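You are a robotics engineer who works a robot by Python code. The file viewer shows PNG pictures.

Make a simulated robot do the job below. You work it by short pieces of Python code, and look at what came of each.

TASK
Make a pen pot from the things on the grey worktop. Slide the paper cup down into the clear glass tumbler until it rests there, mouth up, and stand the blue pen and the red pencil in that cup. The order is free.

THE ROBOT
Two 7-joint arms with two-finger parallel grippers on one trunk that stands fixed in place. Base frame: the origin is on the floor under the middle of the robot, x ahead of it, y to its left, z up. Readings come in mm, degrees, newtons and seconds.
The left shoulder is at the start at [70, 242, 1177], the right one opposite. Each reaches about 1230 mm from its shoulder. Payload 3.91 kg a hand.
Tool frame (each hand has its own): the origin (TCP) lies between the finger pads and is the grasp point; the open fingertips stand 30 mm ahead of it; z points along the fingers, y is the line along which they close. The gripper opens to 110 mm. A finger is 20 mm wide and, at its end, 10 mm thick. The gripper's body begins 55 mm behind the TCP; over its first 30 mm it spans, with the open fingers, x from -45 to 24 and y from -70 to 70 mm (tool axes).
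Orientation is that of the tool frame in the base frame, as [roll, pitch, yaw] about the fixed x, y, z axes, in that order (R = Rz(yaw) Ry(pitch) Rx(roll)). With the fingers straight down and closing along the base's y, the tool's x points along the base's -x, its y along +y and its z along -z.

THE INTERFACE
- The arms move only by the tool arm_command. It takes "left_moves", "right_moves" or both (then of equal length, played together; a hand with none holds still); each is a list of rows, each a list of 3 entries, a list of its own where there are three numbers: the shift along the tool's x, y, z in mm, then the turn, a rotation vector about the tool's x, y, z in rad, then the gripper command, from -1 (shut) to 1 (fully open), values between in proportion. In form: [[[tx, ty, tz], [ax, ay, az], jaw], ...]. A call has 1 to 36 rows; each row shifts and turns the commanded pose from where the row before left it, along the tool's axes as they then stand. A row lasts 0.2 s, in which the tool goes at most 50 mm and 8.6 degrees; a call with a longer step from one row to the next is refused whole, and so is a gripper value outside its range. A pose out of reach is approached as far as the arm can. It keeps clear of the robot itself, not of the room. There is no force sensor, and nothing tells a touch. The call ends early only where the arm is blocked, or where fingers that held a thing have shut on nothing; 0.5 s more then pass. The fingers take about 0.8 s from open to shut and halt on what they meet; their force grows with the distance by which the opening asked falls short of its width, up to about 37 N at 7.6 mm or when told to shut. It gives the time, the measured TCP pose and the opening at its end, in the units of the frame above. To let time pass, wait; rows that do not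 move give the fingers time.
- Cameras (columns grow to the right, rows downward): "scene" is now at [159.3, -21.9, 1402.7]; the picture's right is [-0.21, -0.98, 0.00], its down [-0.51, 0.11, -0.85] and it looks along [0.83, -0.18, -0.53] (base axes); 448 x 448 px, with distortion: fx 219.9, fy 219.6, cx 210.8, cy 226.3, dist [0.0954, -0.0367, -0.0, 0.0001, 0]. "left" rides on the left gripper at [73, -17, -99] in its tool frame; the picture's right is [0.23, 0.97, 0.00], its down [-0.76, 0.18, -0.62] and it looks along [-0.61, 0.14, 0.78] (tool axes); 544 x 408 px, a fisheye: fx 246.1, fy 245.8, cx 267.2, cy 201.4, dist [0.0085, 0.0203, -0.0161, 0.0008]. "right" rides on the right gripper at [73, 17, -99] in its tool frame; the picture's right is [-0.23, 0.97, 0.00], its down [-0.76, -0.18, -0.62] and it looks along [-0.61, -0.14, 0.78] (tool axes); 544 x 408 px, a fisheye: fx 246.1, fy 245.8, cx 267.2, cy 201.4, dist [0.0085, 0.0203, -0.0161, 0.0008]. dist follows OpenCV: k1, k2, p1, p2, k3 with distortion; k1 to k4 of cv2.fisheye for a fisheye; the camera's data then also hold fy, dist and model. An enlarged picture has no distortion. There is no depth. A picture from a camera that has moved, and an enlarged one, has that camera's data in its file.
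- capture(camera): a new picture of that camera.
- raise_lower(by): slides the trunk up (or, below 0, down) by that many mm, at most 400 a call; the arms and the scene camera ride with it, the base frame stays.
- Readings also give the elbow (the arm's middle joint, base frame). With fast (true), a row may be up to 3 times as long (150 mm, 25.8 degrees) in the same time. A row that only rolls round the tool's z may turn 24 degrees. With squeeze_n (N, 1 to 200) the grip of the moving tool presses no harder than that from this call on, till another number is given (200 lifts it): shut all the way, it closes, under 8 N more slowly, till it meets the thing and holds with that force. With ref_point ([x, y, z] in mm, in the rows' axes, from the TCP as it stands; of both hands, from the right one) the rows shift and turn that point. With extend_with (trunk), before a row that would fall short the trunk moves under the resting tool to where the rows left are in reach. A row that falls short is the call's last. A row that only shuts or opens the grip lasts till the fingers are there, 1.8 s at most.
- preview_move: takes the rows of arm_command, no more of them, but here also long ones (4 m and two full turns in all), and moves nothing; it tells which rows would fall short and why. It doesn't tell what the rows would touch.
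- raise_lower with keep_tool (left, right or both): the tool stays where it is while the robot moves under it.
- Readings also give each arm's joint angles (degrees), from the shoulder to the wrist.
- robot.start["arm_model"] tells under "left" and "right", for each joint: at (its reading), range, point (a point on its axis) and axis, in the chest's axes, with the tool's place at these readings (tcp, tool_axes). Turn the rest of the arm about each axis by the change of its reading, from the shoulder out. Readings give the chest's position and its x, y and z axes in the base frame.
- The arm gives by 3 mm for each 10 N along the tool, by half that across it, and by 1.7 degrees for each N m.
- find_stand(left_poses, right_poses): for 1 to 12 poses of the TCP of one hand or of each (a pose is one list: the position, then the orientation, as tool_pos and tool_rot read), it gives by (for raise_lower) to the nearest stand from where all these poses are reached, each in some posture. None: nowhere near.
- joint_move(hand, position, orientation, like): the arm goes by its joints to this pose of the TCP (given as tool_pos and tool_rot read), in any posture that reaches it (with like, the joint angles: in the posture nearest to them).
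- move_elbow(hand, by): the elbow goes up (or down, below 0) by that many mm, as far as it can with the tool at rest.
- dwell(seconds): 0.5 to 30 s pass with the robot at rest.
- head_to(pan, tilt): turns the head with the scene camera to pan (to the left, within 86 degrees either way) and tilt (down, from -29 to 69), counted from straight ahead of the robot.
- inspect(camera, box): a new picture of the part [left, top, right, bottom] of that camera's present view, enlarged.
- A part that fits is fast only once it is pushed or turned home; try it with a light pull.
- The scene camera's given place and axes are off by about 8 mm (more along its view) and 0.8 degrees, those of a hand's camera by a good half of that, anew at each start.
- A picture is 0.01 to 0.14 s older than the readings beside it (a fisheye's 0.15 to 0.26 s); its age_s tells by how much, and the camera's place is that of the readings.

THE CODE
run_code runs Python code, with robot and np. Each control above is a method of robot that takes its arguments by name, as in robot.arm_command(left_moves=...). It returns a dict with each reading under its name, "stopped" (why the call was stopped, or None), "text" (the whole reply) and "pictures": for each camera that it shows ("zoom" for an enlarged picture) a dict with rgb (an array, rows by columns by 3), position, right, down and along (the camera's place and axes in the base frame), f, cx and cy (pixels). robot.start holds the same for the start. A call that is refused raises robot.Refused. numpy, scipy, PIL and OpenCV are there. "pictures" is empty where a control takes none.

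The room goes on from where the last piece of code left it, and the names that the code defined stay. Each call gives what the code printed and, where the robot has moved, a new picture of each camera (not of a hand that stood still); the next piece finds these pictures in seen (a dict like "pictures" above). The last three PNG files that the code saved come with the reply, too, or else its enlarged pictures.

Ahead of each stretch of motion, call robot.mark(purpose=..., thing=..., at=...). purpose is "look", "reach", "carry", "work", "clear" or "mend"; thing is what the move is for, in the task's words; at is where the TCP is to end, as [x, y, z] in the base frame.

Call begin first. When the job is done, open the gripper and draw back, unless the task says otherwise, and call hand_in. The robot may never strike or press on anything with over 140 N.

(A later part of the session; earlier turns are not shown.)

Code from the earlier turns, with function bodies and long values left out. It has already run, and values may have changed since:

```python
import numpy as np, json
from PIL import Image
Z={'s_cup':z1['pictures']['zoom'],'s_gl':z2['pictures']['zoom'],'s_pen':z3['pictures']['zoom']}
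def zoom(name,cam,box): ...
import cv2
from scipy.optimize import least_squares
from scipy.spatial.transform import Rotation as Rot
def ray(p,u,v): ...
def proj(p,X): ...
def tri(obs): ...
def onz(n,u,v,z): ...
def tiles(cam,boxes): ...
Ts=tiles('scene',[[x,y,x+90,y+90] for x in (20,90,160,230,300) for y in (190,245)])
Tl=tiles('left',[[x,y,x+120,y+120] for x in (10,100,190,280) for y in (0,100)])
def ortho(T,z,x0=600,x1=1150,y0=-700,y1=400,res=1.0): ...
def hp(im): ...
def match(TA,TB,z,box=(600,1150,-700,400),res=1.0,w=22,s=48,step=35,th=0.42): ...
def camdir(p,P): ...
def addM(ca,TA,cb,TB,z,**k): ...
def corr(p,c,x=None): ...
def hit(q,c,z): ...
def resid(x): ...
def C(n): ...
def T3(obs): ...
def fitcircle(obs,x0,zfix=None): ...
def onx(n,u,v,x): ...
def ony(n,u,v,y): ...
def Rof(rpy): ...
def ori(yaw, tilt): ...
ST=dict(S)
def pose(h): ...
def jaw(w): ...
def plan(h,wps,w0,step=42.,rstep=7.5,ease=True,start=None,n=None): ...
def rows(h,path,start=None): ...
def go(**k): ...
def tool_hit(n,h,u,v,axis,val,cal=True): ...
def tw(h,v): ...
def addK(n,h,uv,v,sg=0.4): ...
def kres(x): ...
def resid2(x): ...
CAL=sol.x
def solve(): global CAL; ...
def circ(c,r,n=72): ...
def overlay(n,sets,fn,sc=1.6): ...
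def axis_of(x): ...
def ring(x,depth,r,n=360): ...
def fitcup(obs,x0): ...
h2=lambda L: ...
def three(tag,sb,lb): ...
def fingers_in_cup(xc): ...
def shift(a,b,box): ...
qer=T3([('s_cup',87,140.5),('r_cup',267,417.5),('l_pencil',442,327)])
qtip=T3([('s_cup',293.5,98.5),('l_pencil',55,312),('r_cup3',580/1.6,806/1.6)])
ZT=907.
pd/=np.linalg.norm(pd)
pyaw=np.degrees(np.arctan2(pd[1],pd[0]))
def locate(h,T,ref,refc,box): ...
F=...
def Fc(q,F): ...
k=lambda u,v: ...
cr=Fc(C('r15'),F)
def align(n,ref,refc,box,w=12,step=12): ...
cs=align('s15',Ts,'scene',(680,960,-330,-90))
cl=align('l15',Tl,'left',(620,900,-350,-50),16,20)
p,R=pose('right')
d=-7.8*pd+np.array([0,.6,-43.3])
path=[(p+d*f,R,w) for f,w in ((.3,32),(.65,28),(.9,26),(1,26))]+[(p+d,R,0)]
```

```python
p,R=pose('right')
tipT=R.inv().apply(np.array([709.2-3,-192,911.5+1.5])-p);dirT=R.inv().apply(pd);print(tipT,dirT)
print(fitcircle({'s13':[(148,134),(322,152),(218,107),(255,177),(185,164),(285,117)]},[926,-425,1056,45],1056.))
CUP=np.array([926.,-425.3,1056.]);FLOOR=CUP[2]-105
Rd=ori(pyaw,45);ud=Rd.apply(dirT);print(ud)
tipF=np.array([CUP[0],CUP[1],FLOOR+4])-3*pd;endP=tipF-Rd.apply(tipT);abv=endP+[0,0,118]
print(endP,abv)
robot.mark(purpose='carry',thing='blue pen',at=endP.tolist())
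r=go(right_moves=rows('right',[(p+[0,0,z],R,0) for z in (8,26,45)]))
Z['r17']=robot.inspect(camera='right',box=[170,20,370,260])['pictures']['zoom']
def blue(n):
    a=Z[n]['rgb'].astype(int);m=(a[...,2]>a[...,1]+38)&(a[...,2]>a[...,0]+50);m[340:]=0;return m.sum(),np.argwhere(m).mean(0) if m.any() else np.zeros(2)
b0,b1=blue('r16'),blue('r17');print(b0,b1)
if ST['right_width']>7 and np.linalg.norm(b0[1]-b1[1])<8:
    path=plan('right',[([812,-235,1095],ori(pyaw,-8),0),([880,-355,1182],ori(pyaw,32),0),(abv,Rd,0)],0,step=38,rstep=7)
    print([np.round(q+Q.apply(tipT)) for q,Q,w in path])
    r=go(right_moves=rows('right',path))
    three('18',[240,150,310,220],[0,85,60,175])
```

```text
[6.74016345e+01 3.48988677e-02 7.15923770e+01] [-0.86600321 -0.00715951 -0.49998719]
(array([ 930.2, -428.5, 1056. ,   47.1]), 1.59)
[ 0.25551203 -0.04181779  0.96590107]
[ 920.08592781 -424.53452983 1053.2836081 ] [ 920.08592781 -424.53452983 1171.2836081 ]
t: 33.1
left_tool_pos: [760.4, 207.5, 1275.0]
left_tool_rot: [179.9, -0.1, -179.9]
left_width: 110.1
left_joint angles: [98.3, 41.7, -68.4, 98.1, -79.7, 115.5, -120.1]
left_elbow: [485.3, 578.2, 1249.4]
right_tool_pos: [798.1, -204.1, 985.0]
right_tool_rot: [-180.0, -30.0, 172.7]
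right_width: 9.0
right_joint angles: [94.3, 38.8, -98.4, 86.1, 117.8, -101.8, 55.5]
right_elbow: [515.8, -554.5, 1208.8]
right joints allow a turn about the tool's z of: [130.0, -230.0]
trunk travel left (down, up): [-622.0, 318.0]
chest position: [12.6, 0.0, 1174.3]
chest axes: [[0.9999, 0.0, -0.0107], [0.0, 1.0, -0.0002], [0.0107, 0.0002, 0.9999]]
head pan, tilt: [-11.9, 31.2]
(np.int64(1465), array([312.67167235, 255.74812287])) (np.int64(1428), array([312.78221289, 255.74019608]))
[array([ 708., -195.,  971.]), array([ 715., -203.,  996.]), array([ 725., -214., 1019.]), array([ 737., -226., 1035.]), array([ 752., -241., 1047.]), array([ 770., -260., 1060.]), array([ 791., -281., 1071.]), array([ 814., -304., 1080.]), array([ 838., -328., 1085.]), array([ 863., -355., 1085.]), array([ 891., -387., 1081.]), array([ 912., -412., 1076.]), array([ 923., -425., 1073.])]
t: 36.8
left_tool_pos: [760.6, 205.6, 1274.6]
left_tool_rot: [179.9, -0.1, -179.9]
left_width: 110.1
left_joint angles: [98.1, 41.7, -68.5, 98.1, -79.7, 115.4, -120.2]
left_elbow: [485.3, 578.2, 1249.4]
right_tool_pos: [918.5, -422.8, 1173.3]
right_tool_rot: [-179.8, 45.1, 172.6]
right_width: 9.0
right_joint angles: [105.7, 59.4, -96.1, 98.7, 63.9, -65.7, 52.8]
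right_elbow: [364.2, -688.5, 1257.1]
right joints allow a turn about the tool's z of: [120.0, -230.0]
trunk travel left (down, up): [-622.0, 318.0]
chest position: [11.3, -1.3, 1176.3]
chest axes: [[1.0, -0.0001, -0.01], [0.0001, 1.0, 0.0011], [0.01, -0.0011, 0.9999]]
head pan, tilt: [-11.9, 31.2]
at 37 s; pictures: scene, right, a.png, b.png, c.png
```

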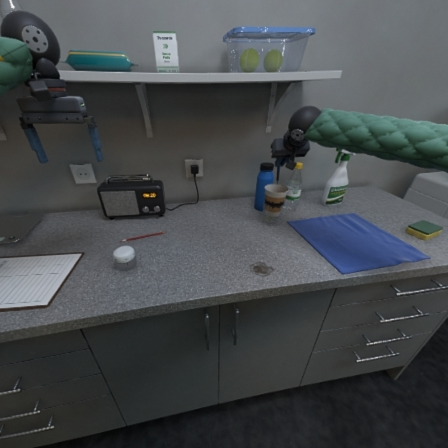

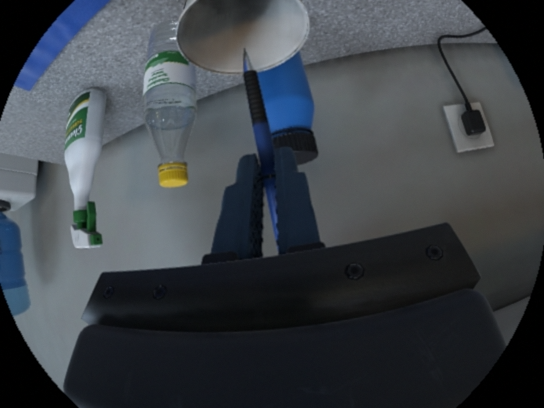

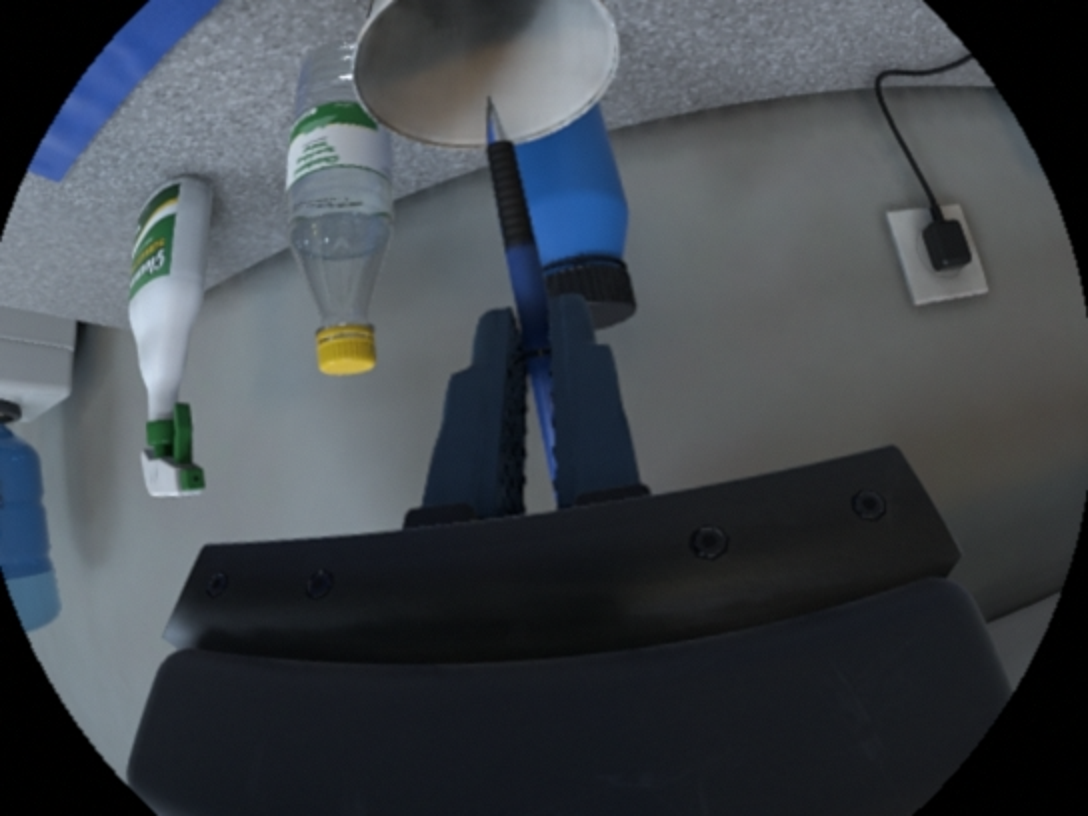

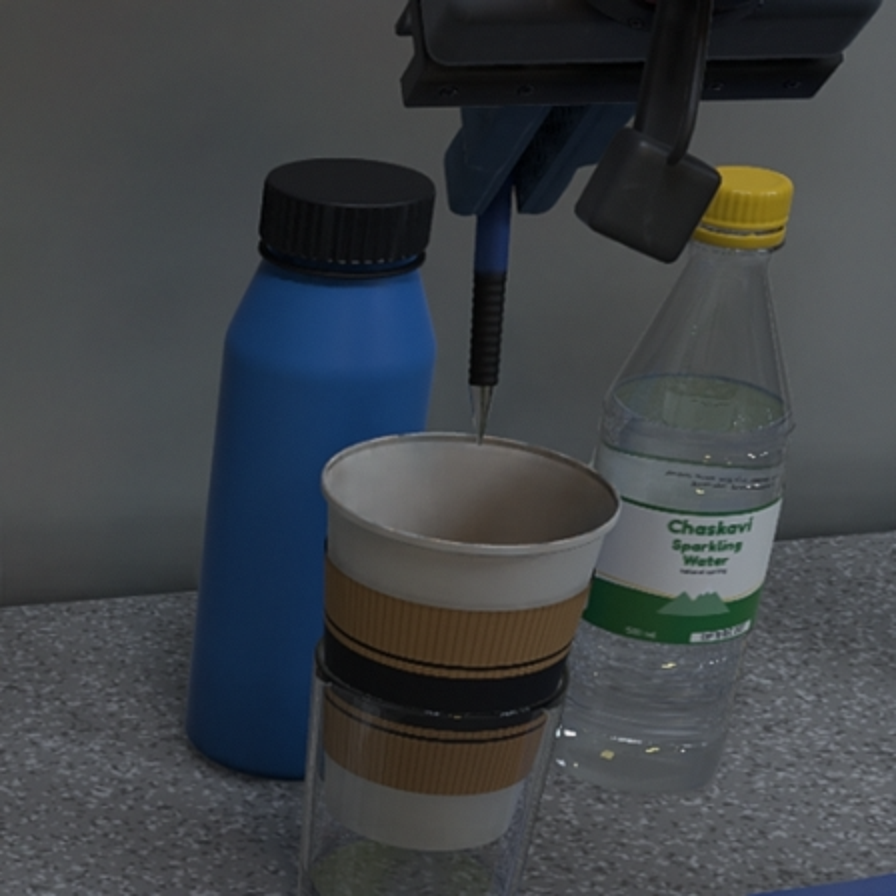

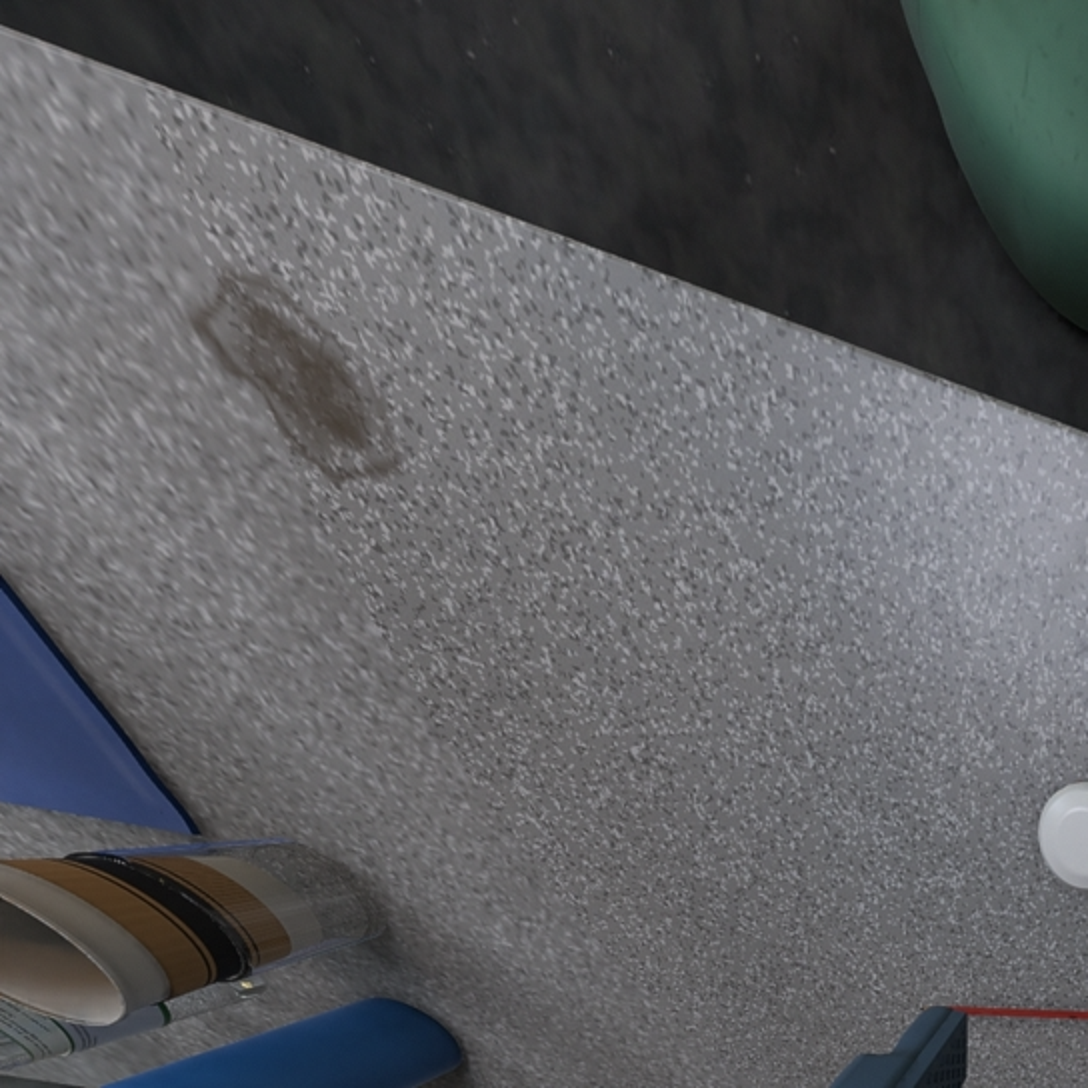

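```python
rim2={'s18':h2([(320,480),(623,508),(440,431),(505,553),(400,536)]),'r18':h2([(352,68),(619,45),(460,147),(570,125),(385,3)]),'l18':h2([(129,1005),(108,1026),(60,931),(30,1000)])}
print(fitcircle(rim2,[926,-425,1056,45]))
for n in rim2:print(n,fitcircle({n:rim2[n]},[926,-425,1056,45],1056.5))
print('tip',T3([('s18',*h2([(479,445)])[0]),('r18',*h2([(489,96)])[0])]),tw('right',tipT))
def clearance(p,R,w,c,rin=41.,rout=46.):
    pts=[]
    for z in np.arange(-55,32,2.):
        th=10 if z>6 else 15
        for sx in(-10,10):
            for y in (w/2,w/2+th,-w/2,-w/2-th):pts.append([sx,y,z])
    for y in np.arange(-70,71,5.):
        for x in np.arange(-45,25,3.):pts.append([x,y,-55])
    P=p+R.apply(pts)-c;rr=np.hypot(P[:,0],P[:,1]);zz=P[:,2]
    wall=np.array([[r0+.122*z,z] for z in np.arange(-111,.1,1.) for r0 in (rin,rout)])
    D=np.hypot(rr[:,None]-wall[:,0],zz[:,None]-wall[:,1]).min(1);return round(D.min(),1),pts[D.argmin()]
for dx in(-4,0,4):print(dx,clearance(endP+dx*pd+[0,0,1],Rd,20,CUP))
```

```text
(array([ 927.9, -425.5, 1057.3,   45.9]), 2.75)
s18 (array([ 929.6, -427.5, 1056.5,   47.6]), 1.8)
r18 (array([ 931.1, -426.2, 1056.5,   46.3]), 1.07)
l18 (array([ 932.5, -421.1, 1056.5,   39.7]), 1.43)
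tip (array([ 927.3, -426.8, 1071.8]), [0.0, 0.0]) [ 921.58081306 -423.41693892 1075.02193542]
-4 (np.float64(4.1), [10, -25.0, np.float64(-15.0)])
0 (np.float64(6.4), [10, -25.0, np.float64(-17.0)])
4 (np.float64(5.3), [-10, -20.0, np.float64(31.0)])
at 37 s; pictures: none, as the robot has not moved
```

```python
obs=[(n,0.7,45.3,v) for n,v in rim2.items()]+[('s18',110.7,30,h2([(440,850),(370,835),(500,830)]))]
xc,e=fitcup(obs,[926,-425,1056,0,0]);print(np.round(xc,1),e,ring(xc,110.7,30).mean(0))
for n,f in (('l18','a.png'),('s18','b.png'),('r18','c.png')):overlay(n,[ring(xc,.7,45.3,72),ring(xc,110.7,30,72),circ([926.3,-426,998],40)],f)
```

```text
[ 9.2940e+02 -4.2690e+02  1.0566e+03 -5.0000e-01 -1.5000e+00] [ 0.   1.   1.9  1.   0.7 -0.1  0.6  0.8  2.  -0.8 -0.2  0.6 -0.7 -2.9
  1.  -0.4  0.8] [ 930.50049295 -424.06713827  945.91400353]
at 37 s; pictures: a.png, b.png, c.png
```

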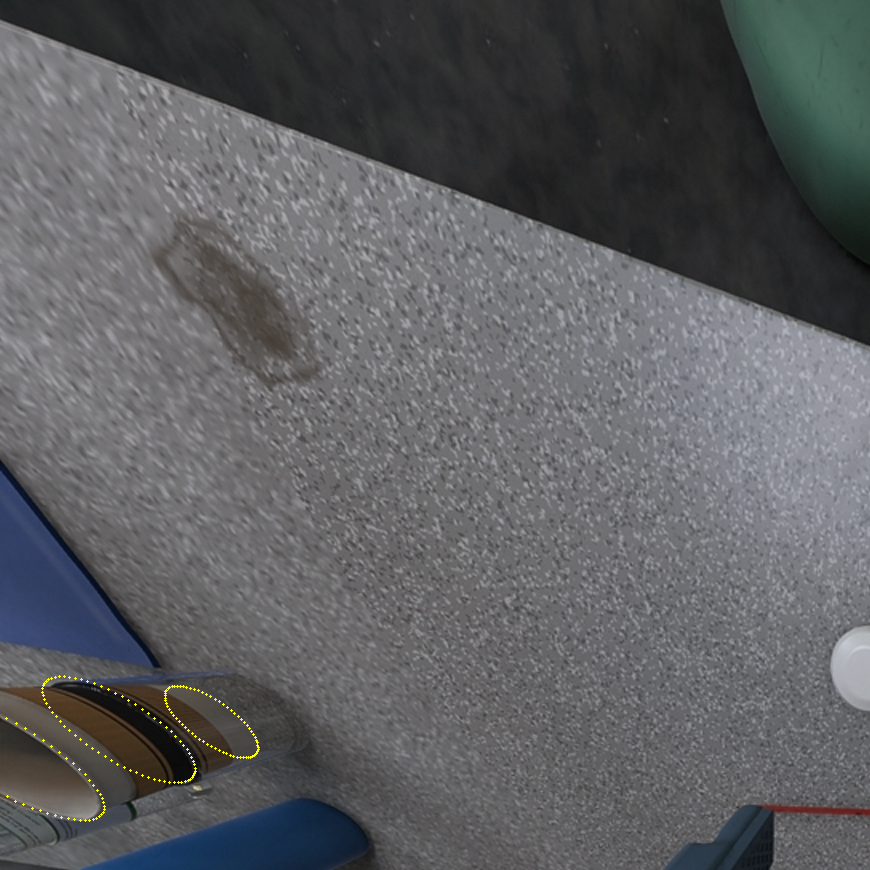

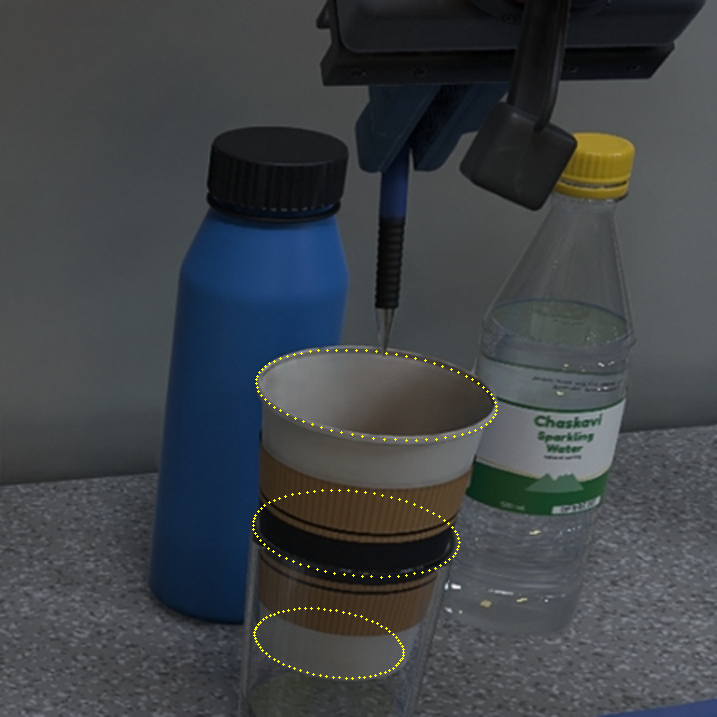

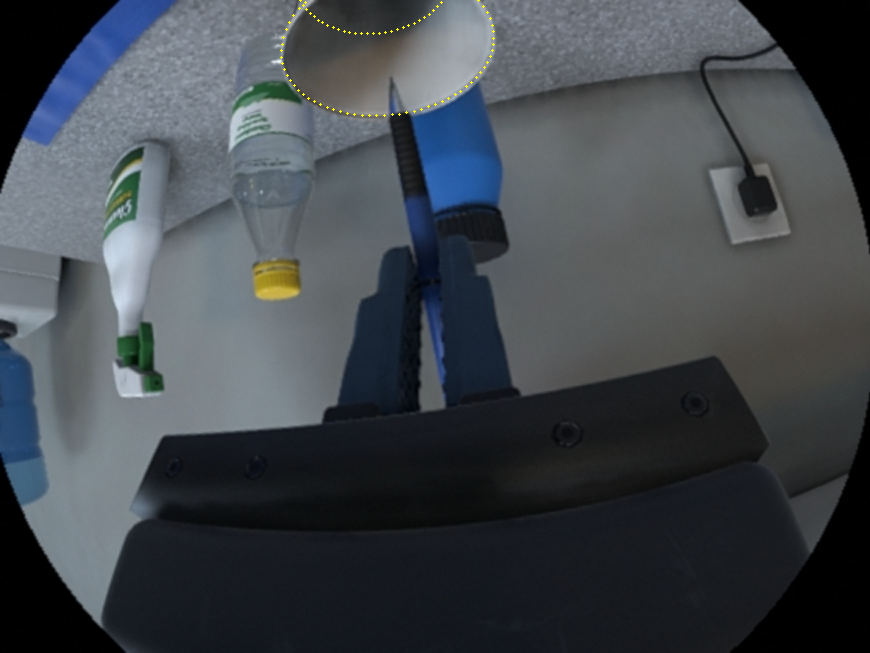

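```python
p,R=pose('right');e=p+[.5,0,-116]
path=[(p+(e-p)*f,R,0) for f in (.13,.38,.63,.83,.95,1)]
r=go(right_moves=rows('right',path));print(e)
three('19',[240,160,310,230],[0,85,60,175])
```

```text
t: 38.5
left_tool_pos: [760.6, 205.4, 1274.6]
left_tool_rot: [179.9, -0.1, -179.9]
left_width: 110.1
left_joint angles: [98.3, 41.7, -68.4, 98.0, -79.6, 115.5, -120.2]
left_elbow: [488.5, 578.7, 1249.7]
right_tool_pos: [920.6, -422.8, 1056.0]
right_tool_rot: [-179.8, 45.1, 172.6]
right_width: 9.0
right_joint angles: [98.8, 60.2, -99.0, 100.3, 56.3, -59.3, 58.6]
right_elbow: [370.3, -693.3, 1215.9]
right joints allow a turn about the tool's z of: [120.0, -240.0]
trunk travel left (down, up): [-622.0, 318.0]
chest position: [10.4, -1.2, 1174.6]
chest axes: [[1.0, 0.0, -0.01], [0.0, 1.0, 0.0013], [0.01, -0.0013, 0.9999]]
head pan, tilt: [-11.9, 31.2]
[ 919.  -422.8 1057.3]
at 39 s; pictures: scene, right, a.png, b.png, c.png
```

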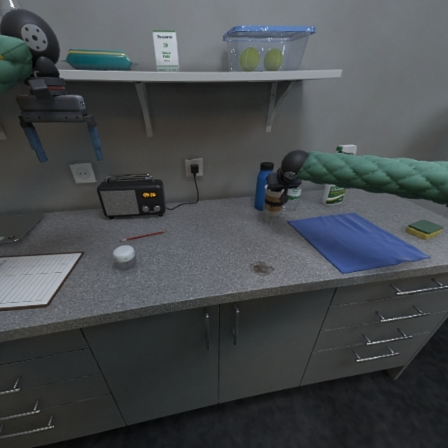

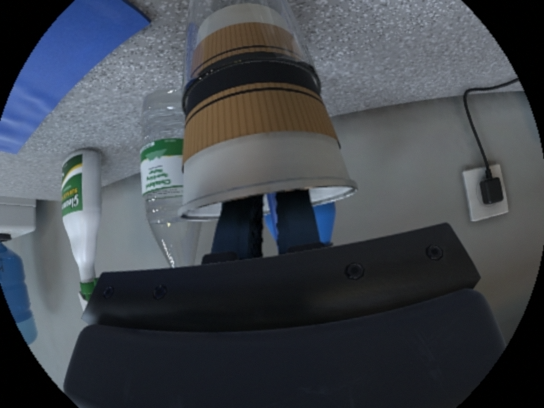

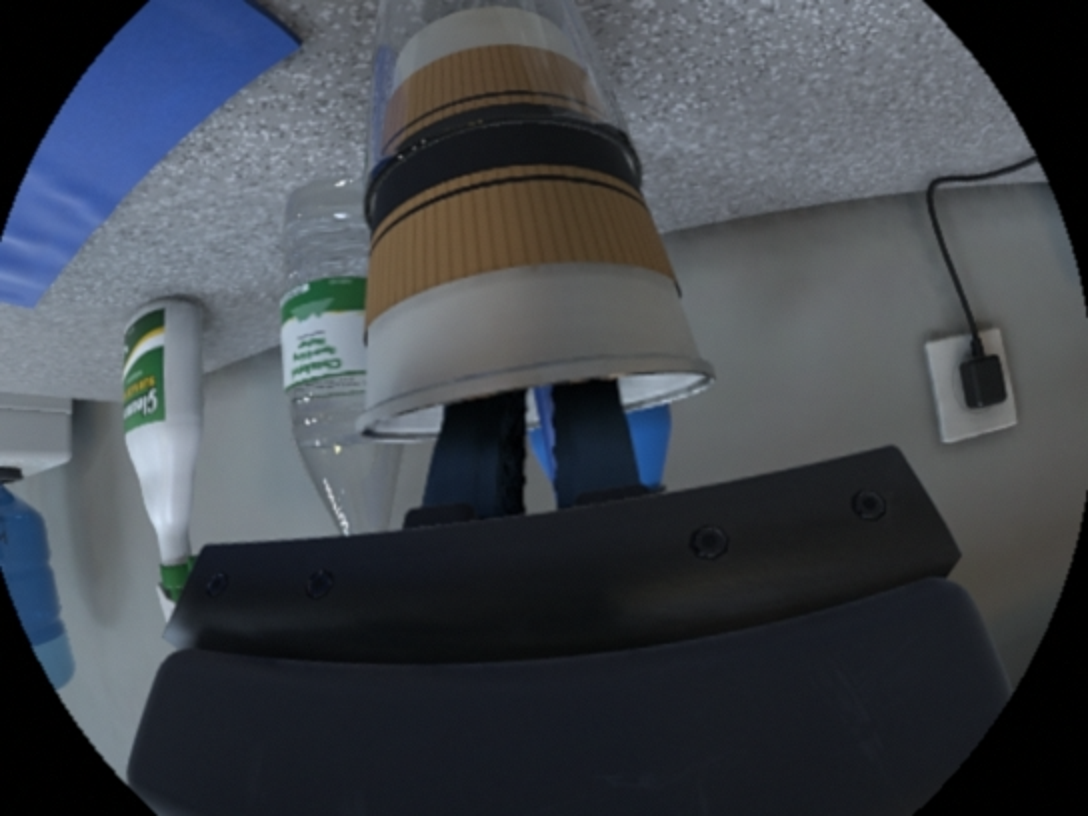

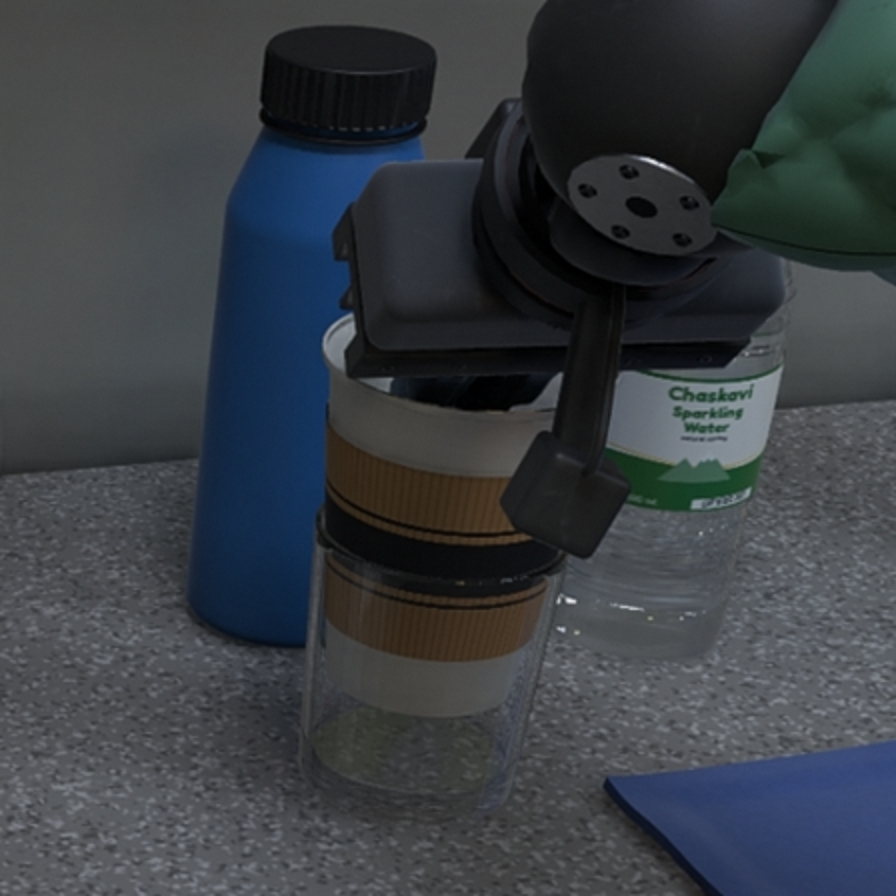

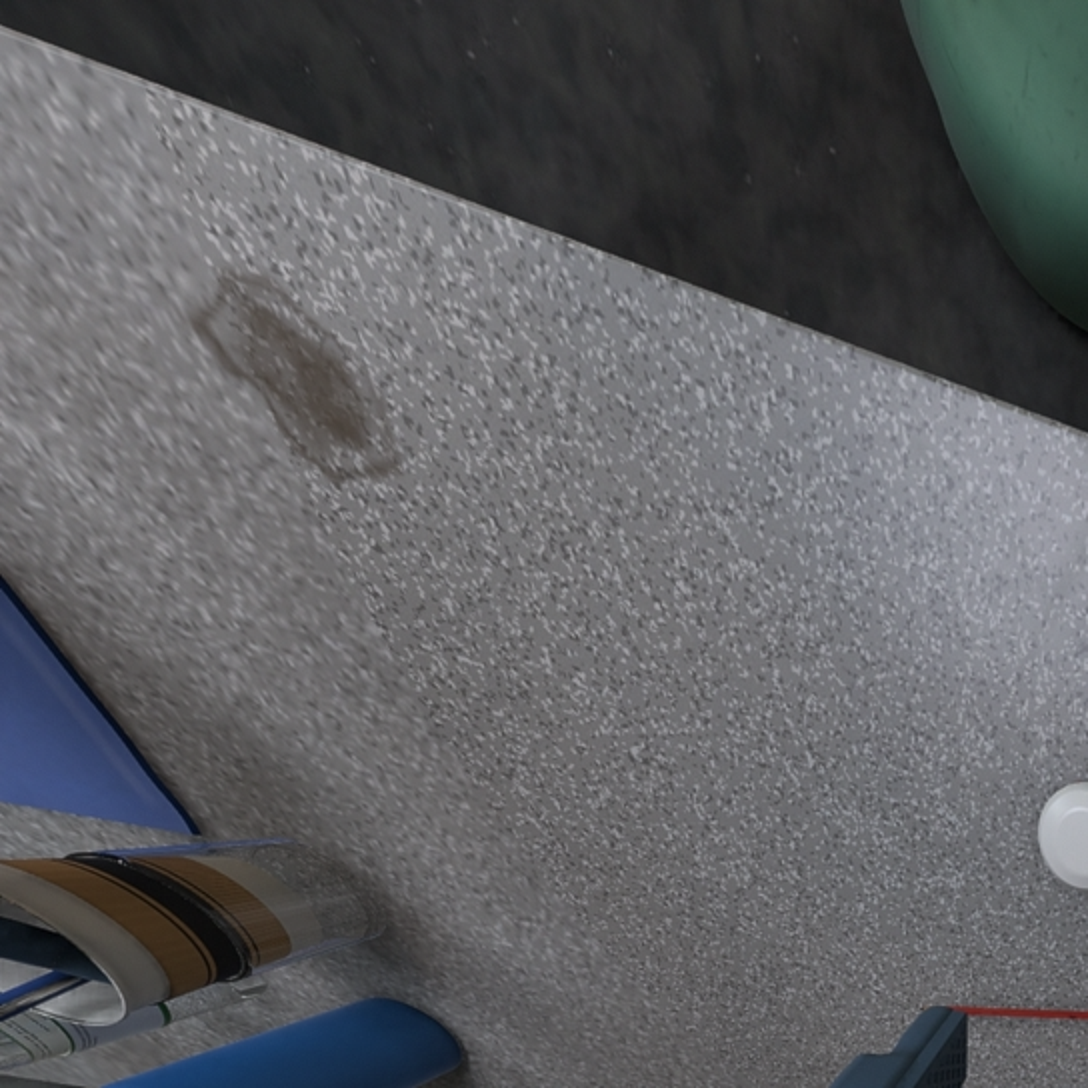

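```python
p,R=pose('right');park=np.array([790.,-550,1195])
robot.mark(purpose='clear',thing='blue pen',at=park.tolist())
path=[(p,R,20),(p,R,20),(p+[-3,.4,9],R,20),(p+[-12,1.6,28],R,20),(p+[-26,3,52],R,20)]
path+=plan('right',[(p+[-62,-12,100],ori(0,38),40),(park,ori(15,20),70)],20,start=(path[-1][0],R))
r=go(right_moves=rows('right',path))
three('20',[245,168,305,228],[0,85,60,175])
qa,qb=qer[0].copy(),qtip[0].copy();qd=(qb-qa)*[1,1,0];qd/=np.linalg.norm(qd);qyaw=np.degrees(np.arctan2(qd[1],qd[0]));print(qyaw)
for al in (10,20):
  for hd in (-60,qyaw):
    Rq=ori(qyaw,-al);cn=qa+118*qd;cn[2]=ZT+1;gq=cn-Rq.apply([-10,0,30])
    pr=robot.preview_move(left_moves=rows('left',[(gq+[0,0,50],Rq,30),(gq,Rq,30),(gq+[0,0,100],Rq,0),([915,-420,1200],ori(hd,78-al),0),([915,-420,1075],ori(hd,78-al),0)]))
    print(al,hd,pr['text'])
```

```text
t: 41.8
left_tool_pos: [760.8, 205.3, 1274.5]
left_tool_rot: [179.9, -0.1, 180.0]
left_width: 110.1
left_joint angles: [98.1, 41.7, -68.4, 97.9, -79.8, 115.4, -120.4]
left_elbow: [488.6, 577.4, 1247.1]
right_tool_pos: [788.8, -549.3, 1194.8]
right_tool_rot: [179.8, 20.2, -165.2]
right_width: 70.5
right_joint angles: [111.1, 71.5, -94.2, 96.7, 94.6, -84.5, 11.0]
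right_elbow: [263.2, -740.0, 1248.4]
right joints allow a turn about the tool's z of: [160.0, -180.0]
trunk travel left (down, up): [-622.0, 318.0]
chest position: [10.9, -2.8, 1174.8]
chest axes: [[1.0, 0.0001, -0.0091], [-0.0001, 1.0, 0.0021], [0.0091, -0.0021, 1.0]]
head pan, tilt: [-11.9, 31.2]
-79.03661035367035
10 -60 left hand would fall short: row 1, 2, 3, 4 (row 1: joint 7 at its end (1 is at the shoulder); short by 137.0 mm and 32.0 degrees; another posture of the arm reaches the last pose; with extend_with the robot looks for a place from which the rows are in reach)
10 -79.03661035367035 left hand would fall short: row 1, 2, 3, 4, 5 (row 1: joint 7 at its end (1 is at the shoulder); short by 137.0 mm and 32.0 degrees; another posture of the arm reaches the last pose; with extend_with the robot looks for a place from which the rows are in reach)
20 -60 left hand would fall short: row 1, 2, 3, 4 (row 1: joint 7 at its end (1 is at the shoulder); short by 138.0 mm and 32.0 degrees; another posture of the arm reaches the last pose; with extend_with the robot looks for a place from which the rows are in reach)
20 -79.03661035367035 left hand would fall short: row 1, 2, 3, 4, 5 (row 1: joint 7 at its end (1 is at the shoulder); short by 138.0 mm and 32.0 degrees; another posture of the arm reaches the last pose; with extend_with the robot looks for a place from which the rows are in reach)
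at 42 s; pictures: scene, right, a.png, b.png, c.png
```

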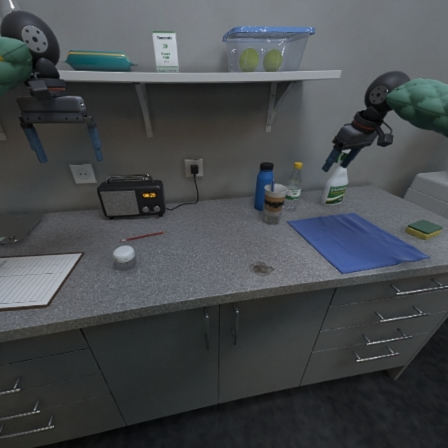

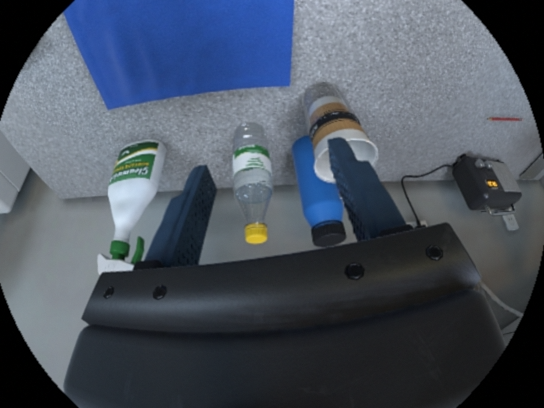

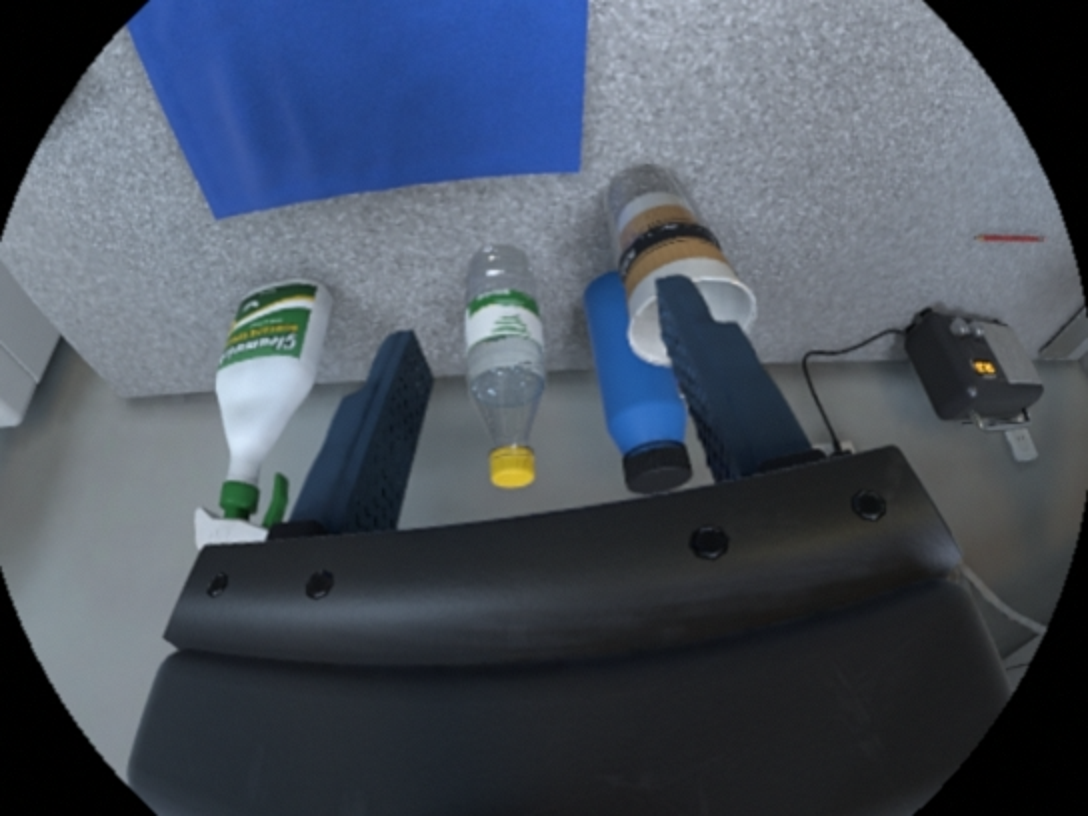

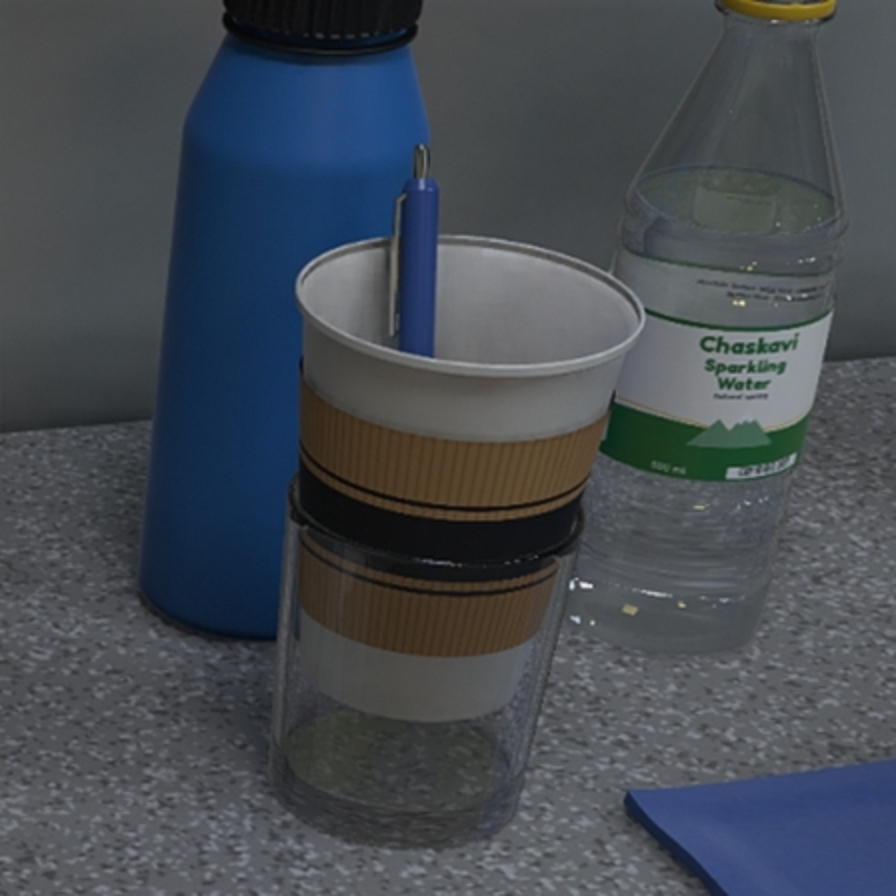

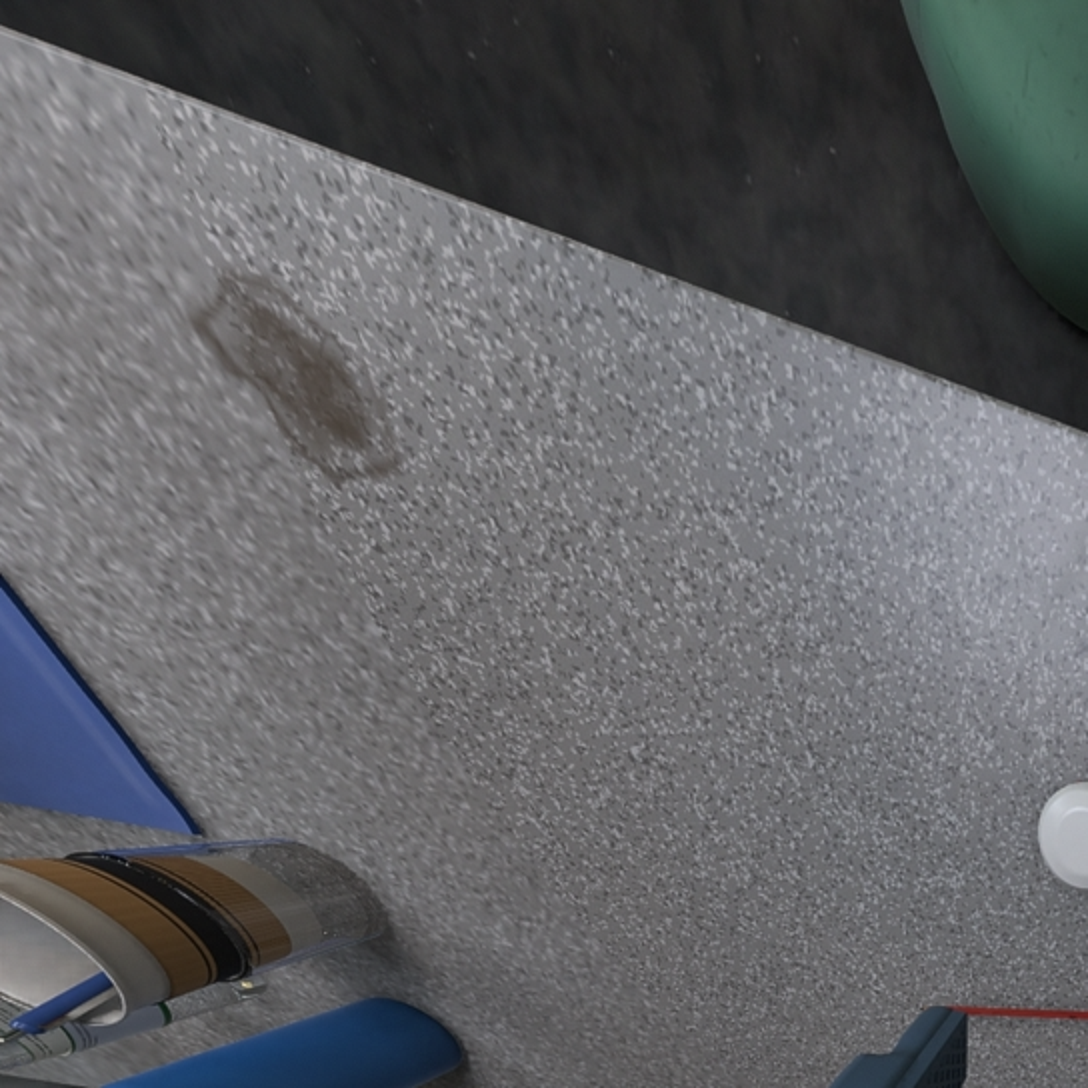

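```python
ptop=T3([('s20',*h2([(421,186)])[0]),('l20',*h2([(18,1026)])[0])]);print('pen top of barrel',ptop)
def plane(n,a,b):
    o,d1=ray(C(n),*h2([a])[0]);_,d2=ray(C(n),*h2([b])[0]);v=np.cross(d1,d2);return v/np.linalg.norm(v)
u=np.cross(plane('s20',(421,186),(416.5,350)),plane('l20',(18,1026),(108,981)));u*=np.sign(u[2])/np.linalg.norm(u);print(u,'tip',ptop[0]-131*u)
for al in (0,15):
  for hd in (qyaw+180,130):
    Rq=ori(qyaw+180,al);cn=qa+118*qd;cn[2]=ZT+1;gq=cn-Rq.apply([10,0,30])
    pr=robot.preview_move(left_moves=rows('left',[(gq+[0,0,50],Rq,30),(gq,Rq,30),(gq+[0,0,100],Rq,0),([915,-420,1200],ori(hd,al-78),0),([915,-420,1075],ori(hd,al-78),0)]))
    print('left',al,hd,pr['text'])
print('radio top',onx('s0',130,176,1090),onx('s0',130,192,1050))
```

```text
pen top of barrel (array([ 968.1, -428.8, 1074.9]), [0.8, 0.8])
[ 0.27153871 -0.00811131  0.96239334] tip [ 932.52842954 -427.73741848  948.82647266]
left 0 100.96338964632965 every row is in reach
left 0 130 every row is in reach
left 15 100.96338964632965 every row is in reach
left 15 130 every row is in reach
radio top [1090.   144.1 1091.6] [1050.   150.2 1038.6]
at 42 s; pictures: scene
```

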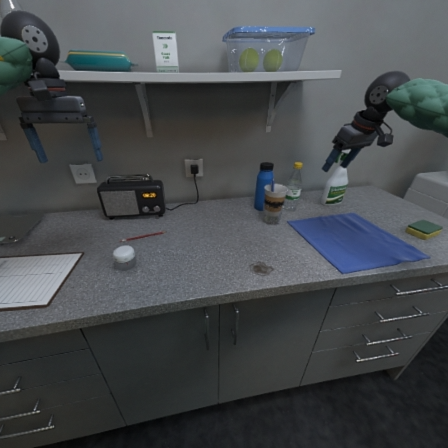

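```python
Rq=ori(qyaw+180,15);cn=qa+120*qd;cn[2]=ZT+1;gq=cn-Rq.apply([10,0,30])
robot.mark(purpose='reach',thing='red pencil',at=gq.tolist())
path=plan('left',[(gq+[-30,25,125],ori(78,11),48),(gq+[0,0,35],Rq,34)],110,rstep=8.2)
rw=rows('left',path);print(len(rw),robot.preview_move(left_moves=rw)['text'])
r=go(left_moves=rw,squeeze_n=10);print(path[-1][0])
zoom('l21','left',[170,60,370,260]);zoom('s21','scene',[115,195,175,255]);zoom('r21','right',[470,90,535,160])
for n,f in (('l21','a.png'),('s21','b.png'),('r21','c.png')):
    overlay(n,[[tw('left',[sx,sy*ST['left_width']/2,30]) for sx in (-10,10) for sy in (-1,1)],np.linspace(qa,qb,15)],f)
```

```text
14 every row is in reach
t: 45.1
left_tool_pos: [908.4, 78.0, 976.7]
left_tool_rot: [180.0, 15.0, -78.8]
left_width: 65.2
left_joint angles: [96.1, 22.1, -100.9, 76.7, -89.2, 96.2, -25.0]
left_elbow: [583.0, 412.2, 1224.8]
right_tool_pos: [789.3, -549.4, 1194.9]
right_tool_rot: [179.8, 20.2, -165.3]
right_width: 70.5
right_joint angles: [111.1, 71.5, -94.2, 97.1, 94.3, -84.6, 11.3]
right_elbow: [265.1, -745.0, 1250.5]
left joints allow a turn about the tool's z of: [140.0, -200.0]
trunk travel left (down, up): [-622.0, 318.0]
chest position: [11.8, -5.4, 1177.0]
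chest axes: [[0.9999, 0.0002, -0.0103], [-0.0001, 1.0, 0.0036], [0.0103, -0.0036, 0.9999]]
head pan, tilt: [-11.9, 31.2]
[910.76147217  77.15023826 974.56596524]
l21 {'position': array([ 944.1,  -12.9, 1051.9]), 'right': array([-0.9121, -0.4052, -0.0629]), 'down': array([-0.2895,  0.5274,  0.7988]), 'along': array([-0.2905,  0.7468, -0.5983]), 'f': np.float64(560.4), 'cx': np.float64(263.2), 'cy': np.float64(392.9), 'age_s': np.float64(0.2), 'rgb': (544, 544, 3)}
s21 {'position': array([ 160.8,  -25. , 1403.4]), 'right': array([-0.206 , -0.9786, -0.0012]), 'down': array([-0.5149,  0.1094, -0.8502]), 'along': array([ 0.8321, -0.1745, -0.5264]), 'f': np.float64(1647.2), 'cx': np.float64(710.5), 'cy': np.float64(233.7), 'age_s': np.float64(0.121), 'rgb': (448, 448, 3)}
r21 {'position': array([ 685.5, -560.5, 1261.7]), 'right': array([-0.0419,  0.9959,  0.0795]), 'down': array([ 0.5276, -0.0456,  0.8483]), 'along': array([ 0.8485,  0.0775, -0.5235]), 'f': np.float64(282.7), 'cx': np.float64(-62.4), 'cy': np.float64(606.1), 'age_s': np.float64(0.178), 'rgb': (544, 544, 3)}
at 46 s; pictures: scene, left, a.png, b.png, c.png
```

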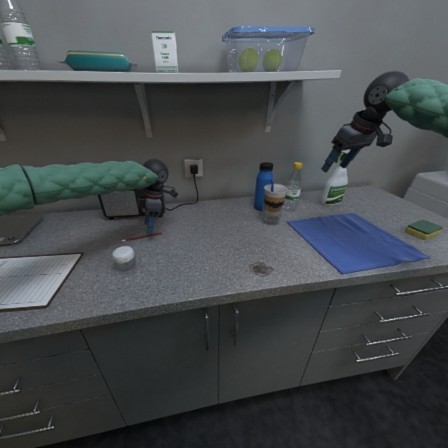

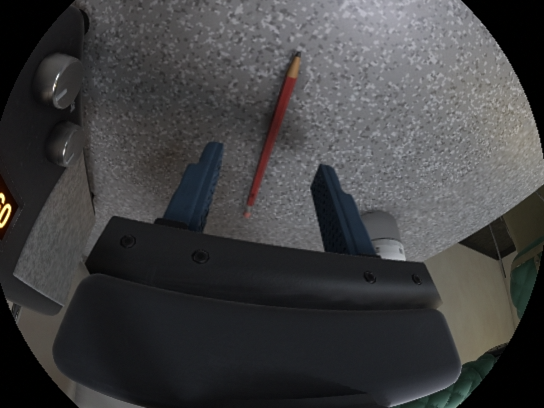

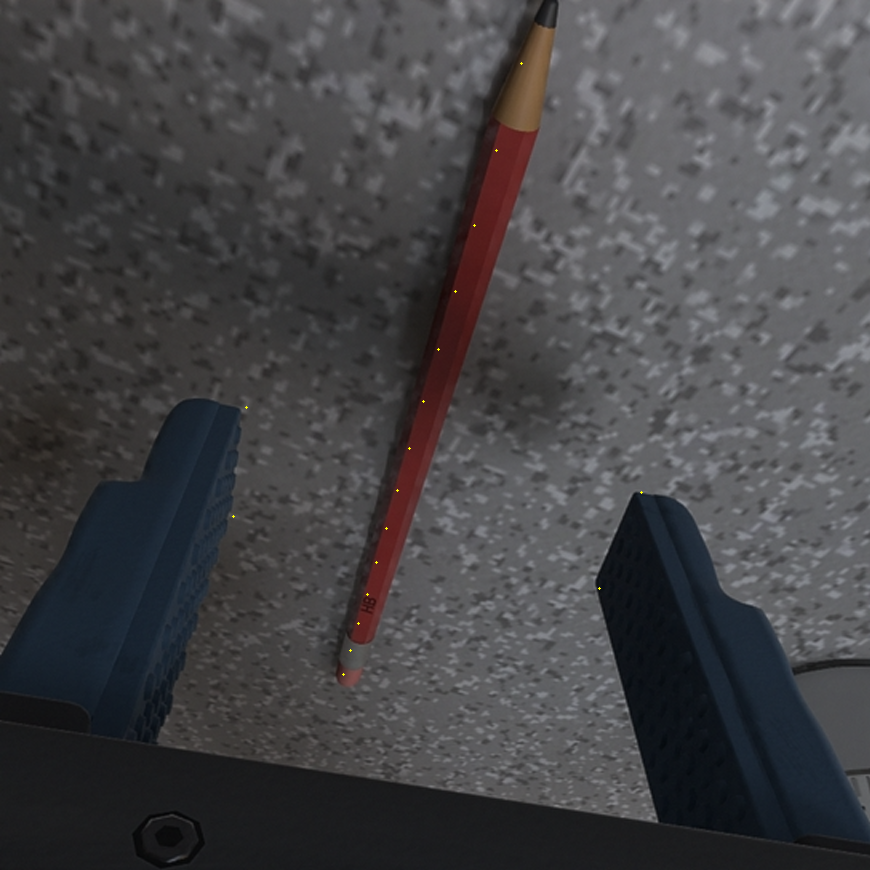

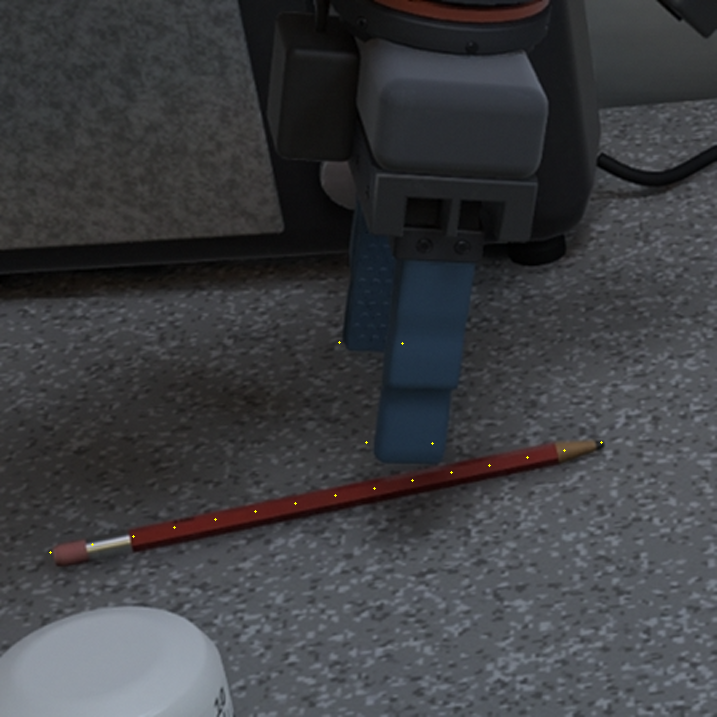

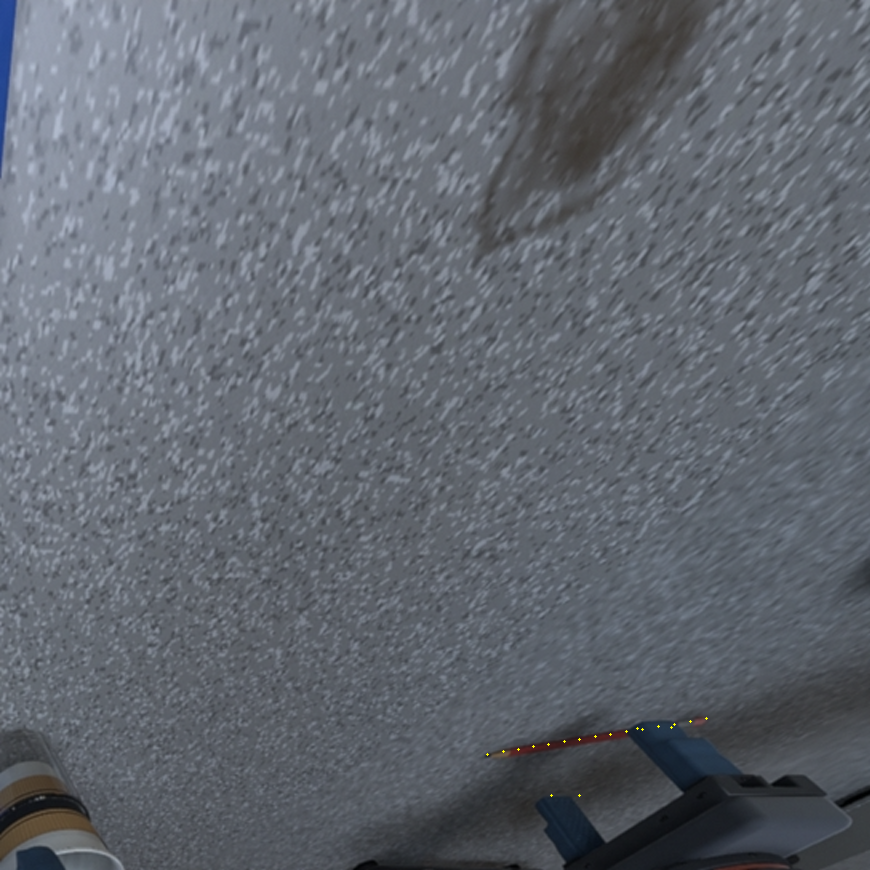

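```python
print([round((x[2]+1)*55) for x in rw])
Tl3=tiles('left',[[x,y,x+130,y+130] for x in (90,200,310,400) for y in (0,110)])
for ref,c in ((Tl,'left'),(Ts,'scene')):
    F=locate('left',Tl3,ref,c,(720,1040,-100,240));cn=tw('left',[10,0,30]);print(np.round(cn,1),np.round(F(cn),1),'height',round(F(cn)[2]-CAL[18],1))
zoom('l22','left',[170,40,380,250]);zoom('s22','scene',[135,210,170,245]);zoom('r22','right',[485,105,530,160])
for n,f in (('l22','a.png'),('s22','b.png'),('r22','c.png')):
    Image.fromarray((cv2.resize(Z[n]['rgb'],None,fx=2,fy=2,interpolation=cv2.INTER_CUBIC)*1.6).clip(0,255).astype(np.uint8)).save(f)
```

```text
[107, 100, 94, 88, 81, 75, 69, 62, 56, 50, 44, 40, 36, 34]
97 [ 3.03 -3.03 -1.21 -0.08 -0.15  0.01] 0.06
[908.8  76.1 945.1] [912.1  73.  943.7] height 37.1
57 [ 2.98 -3.11 -1.18 -0.08 -0.15 -0.  ] 0.08
[908.8  76.1 945.1] [912.   72.9 943.7] height 37.2
l22 {'position': array([ 943.5,  -13.3, 1052.1]), 'right': array([-0.9153, -0.3988, -0.0572]), 'down': array([-0.2815,  0.5315,  0.7989]), 'along': array([-0.2883,  0.7474, -0.5987]), 'f': np.float64(507.8), 'cx': np.float64(248.6), 'cy': np.float64(428.7), 'age_s': np.float64(0.209), 'rgb': (544, 544, 3)}
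s22 {'position': array([ 161.1,  -25.2, 1403.4]), 'right': array([-0.2059, -0.9786, -0.0013]), 'down': array([-0.5151,  0.1095, -0.8501]), 'along': array([ 0.832 , -0.1744, -0.5266]), 'f': np.float64(2823.8), 'cx': np.float64(966.2), 'cy': np.float64(208.7), 'age_s': np.float64(0.113), 'rgb': (448, 448, 3)}
r22 {'position': array([ 685.3, -560.5, 1261.8]), 'right': array([-0.0417,  0.9959,  0.0794]), 'down': array([ 0.5275, -0.0456,  0.8484]), 'along': array([ 0.8486,  0.0773, -0.5234]), 'f': np.float64(284.3), 'cx': np.float64(-65.9), 'cy': np.float64(609.5), 'age_s': np.float64(0.188), 'rgb': (544, 544, 3)}
at 47 s; pictures: a.png, b.png, c.png
```

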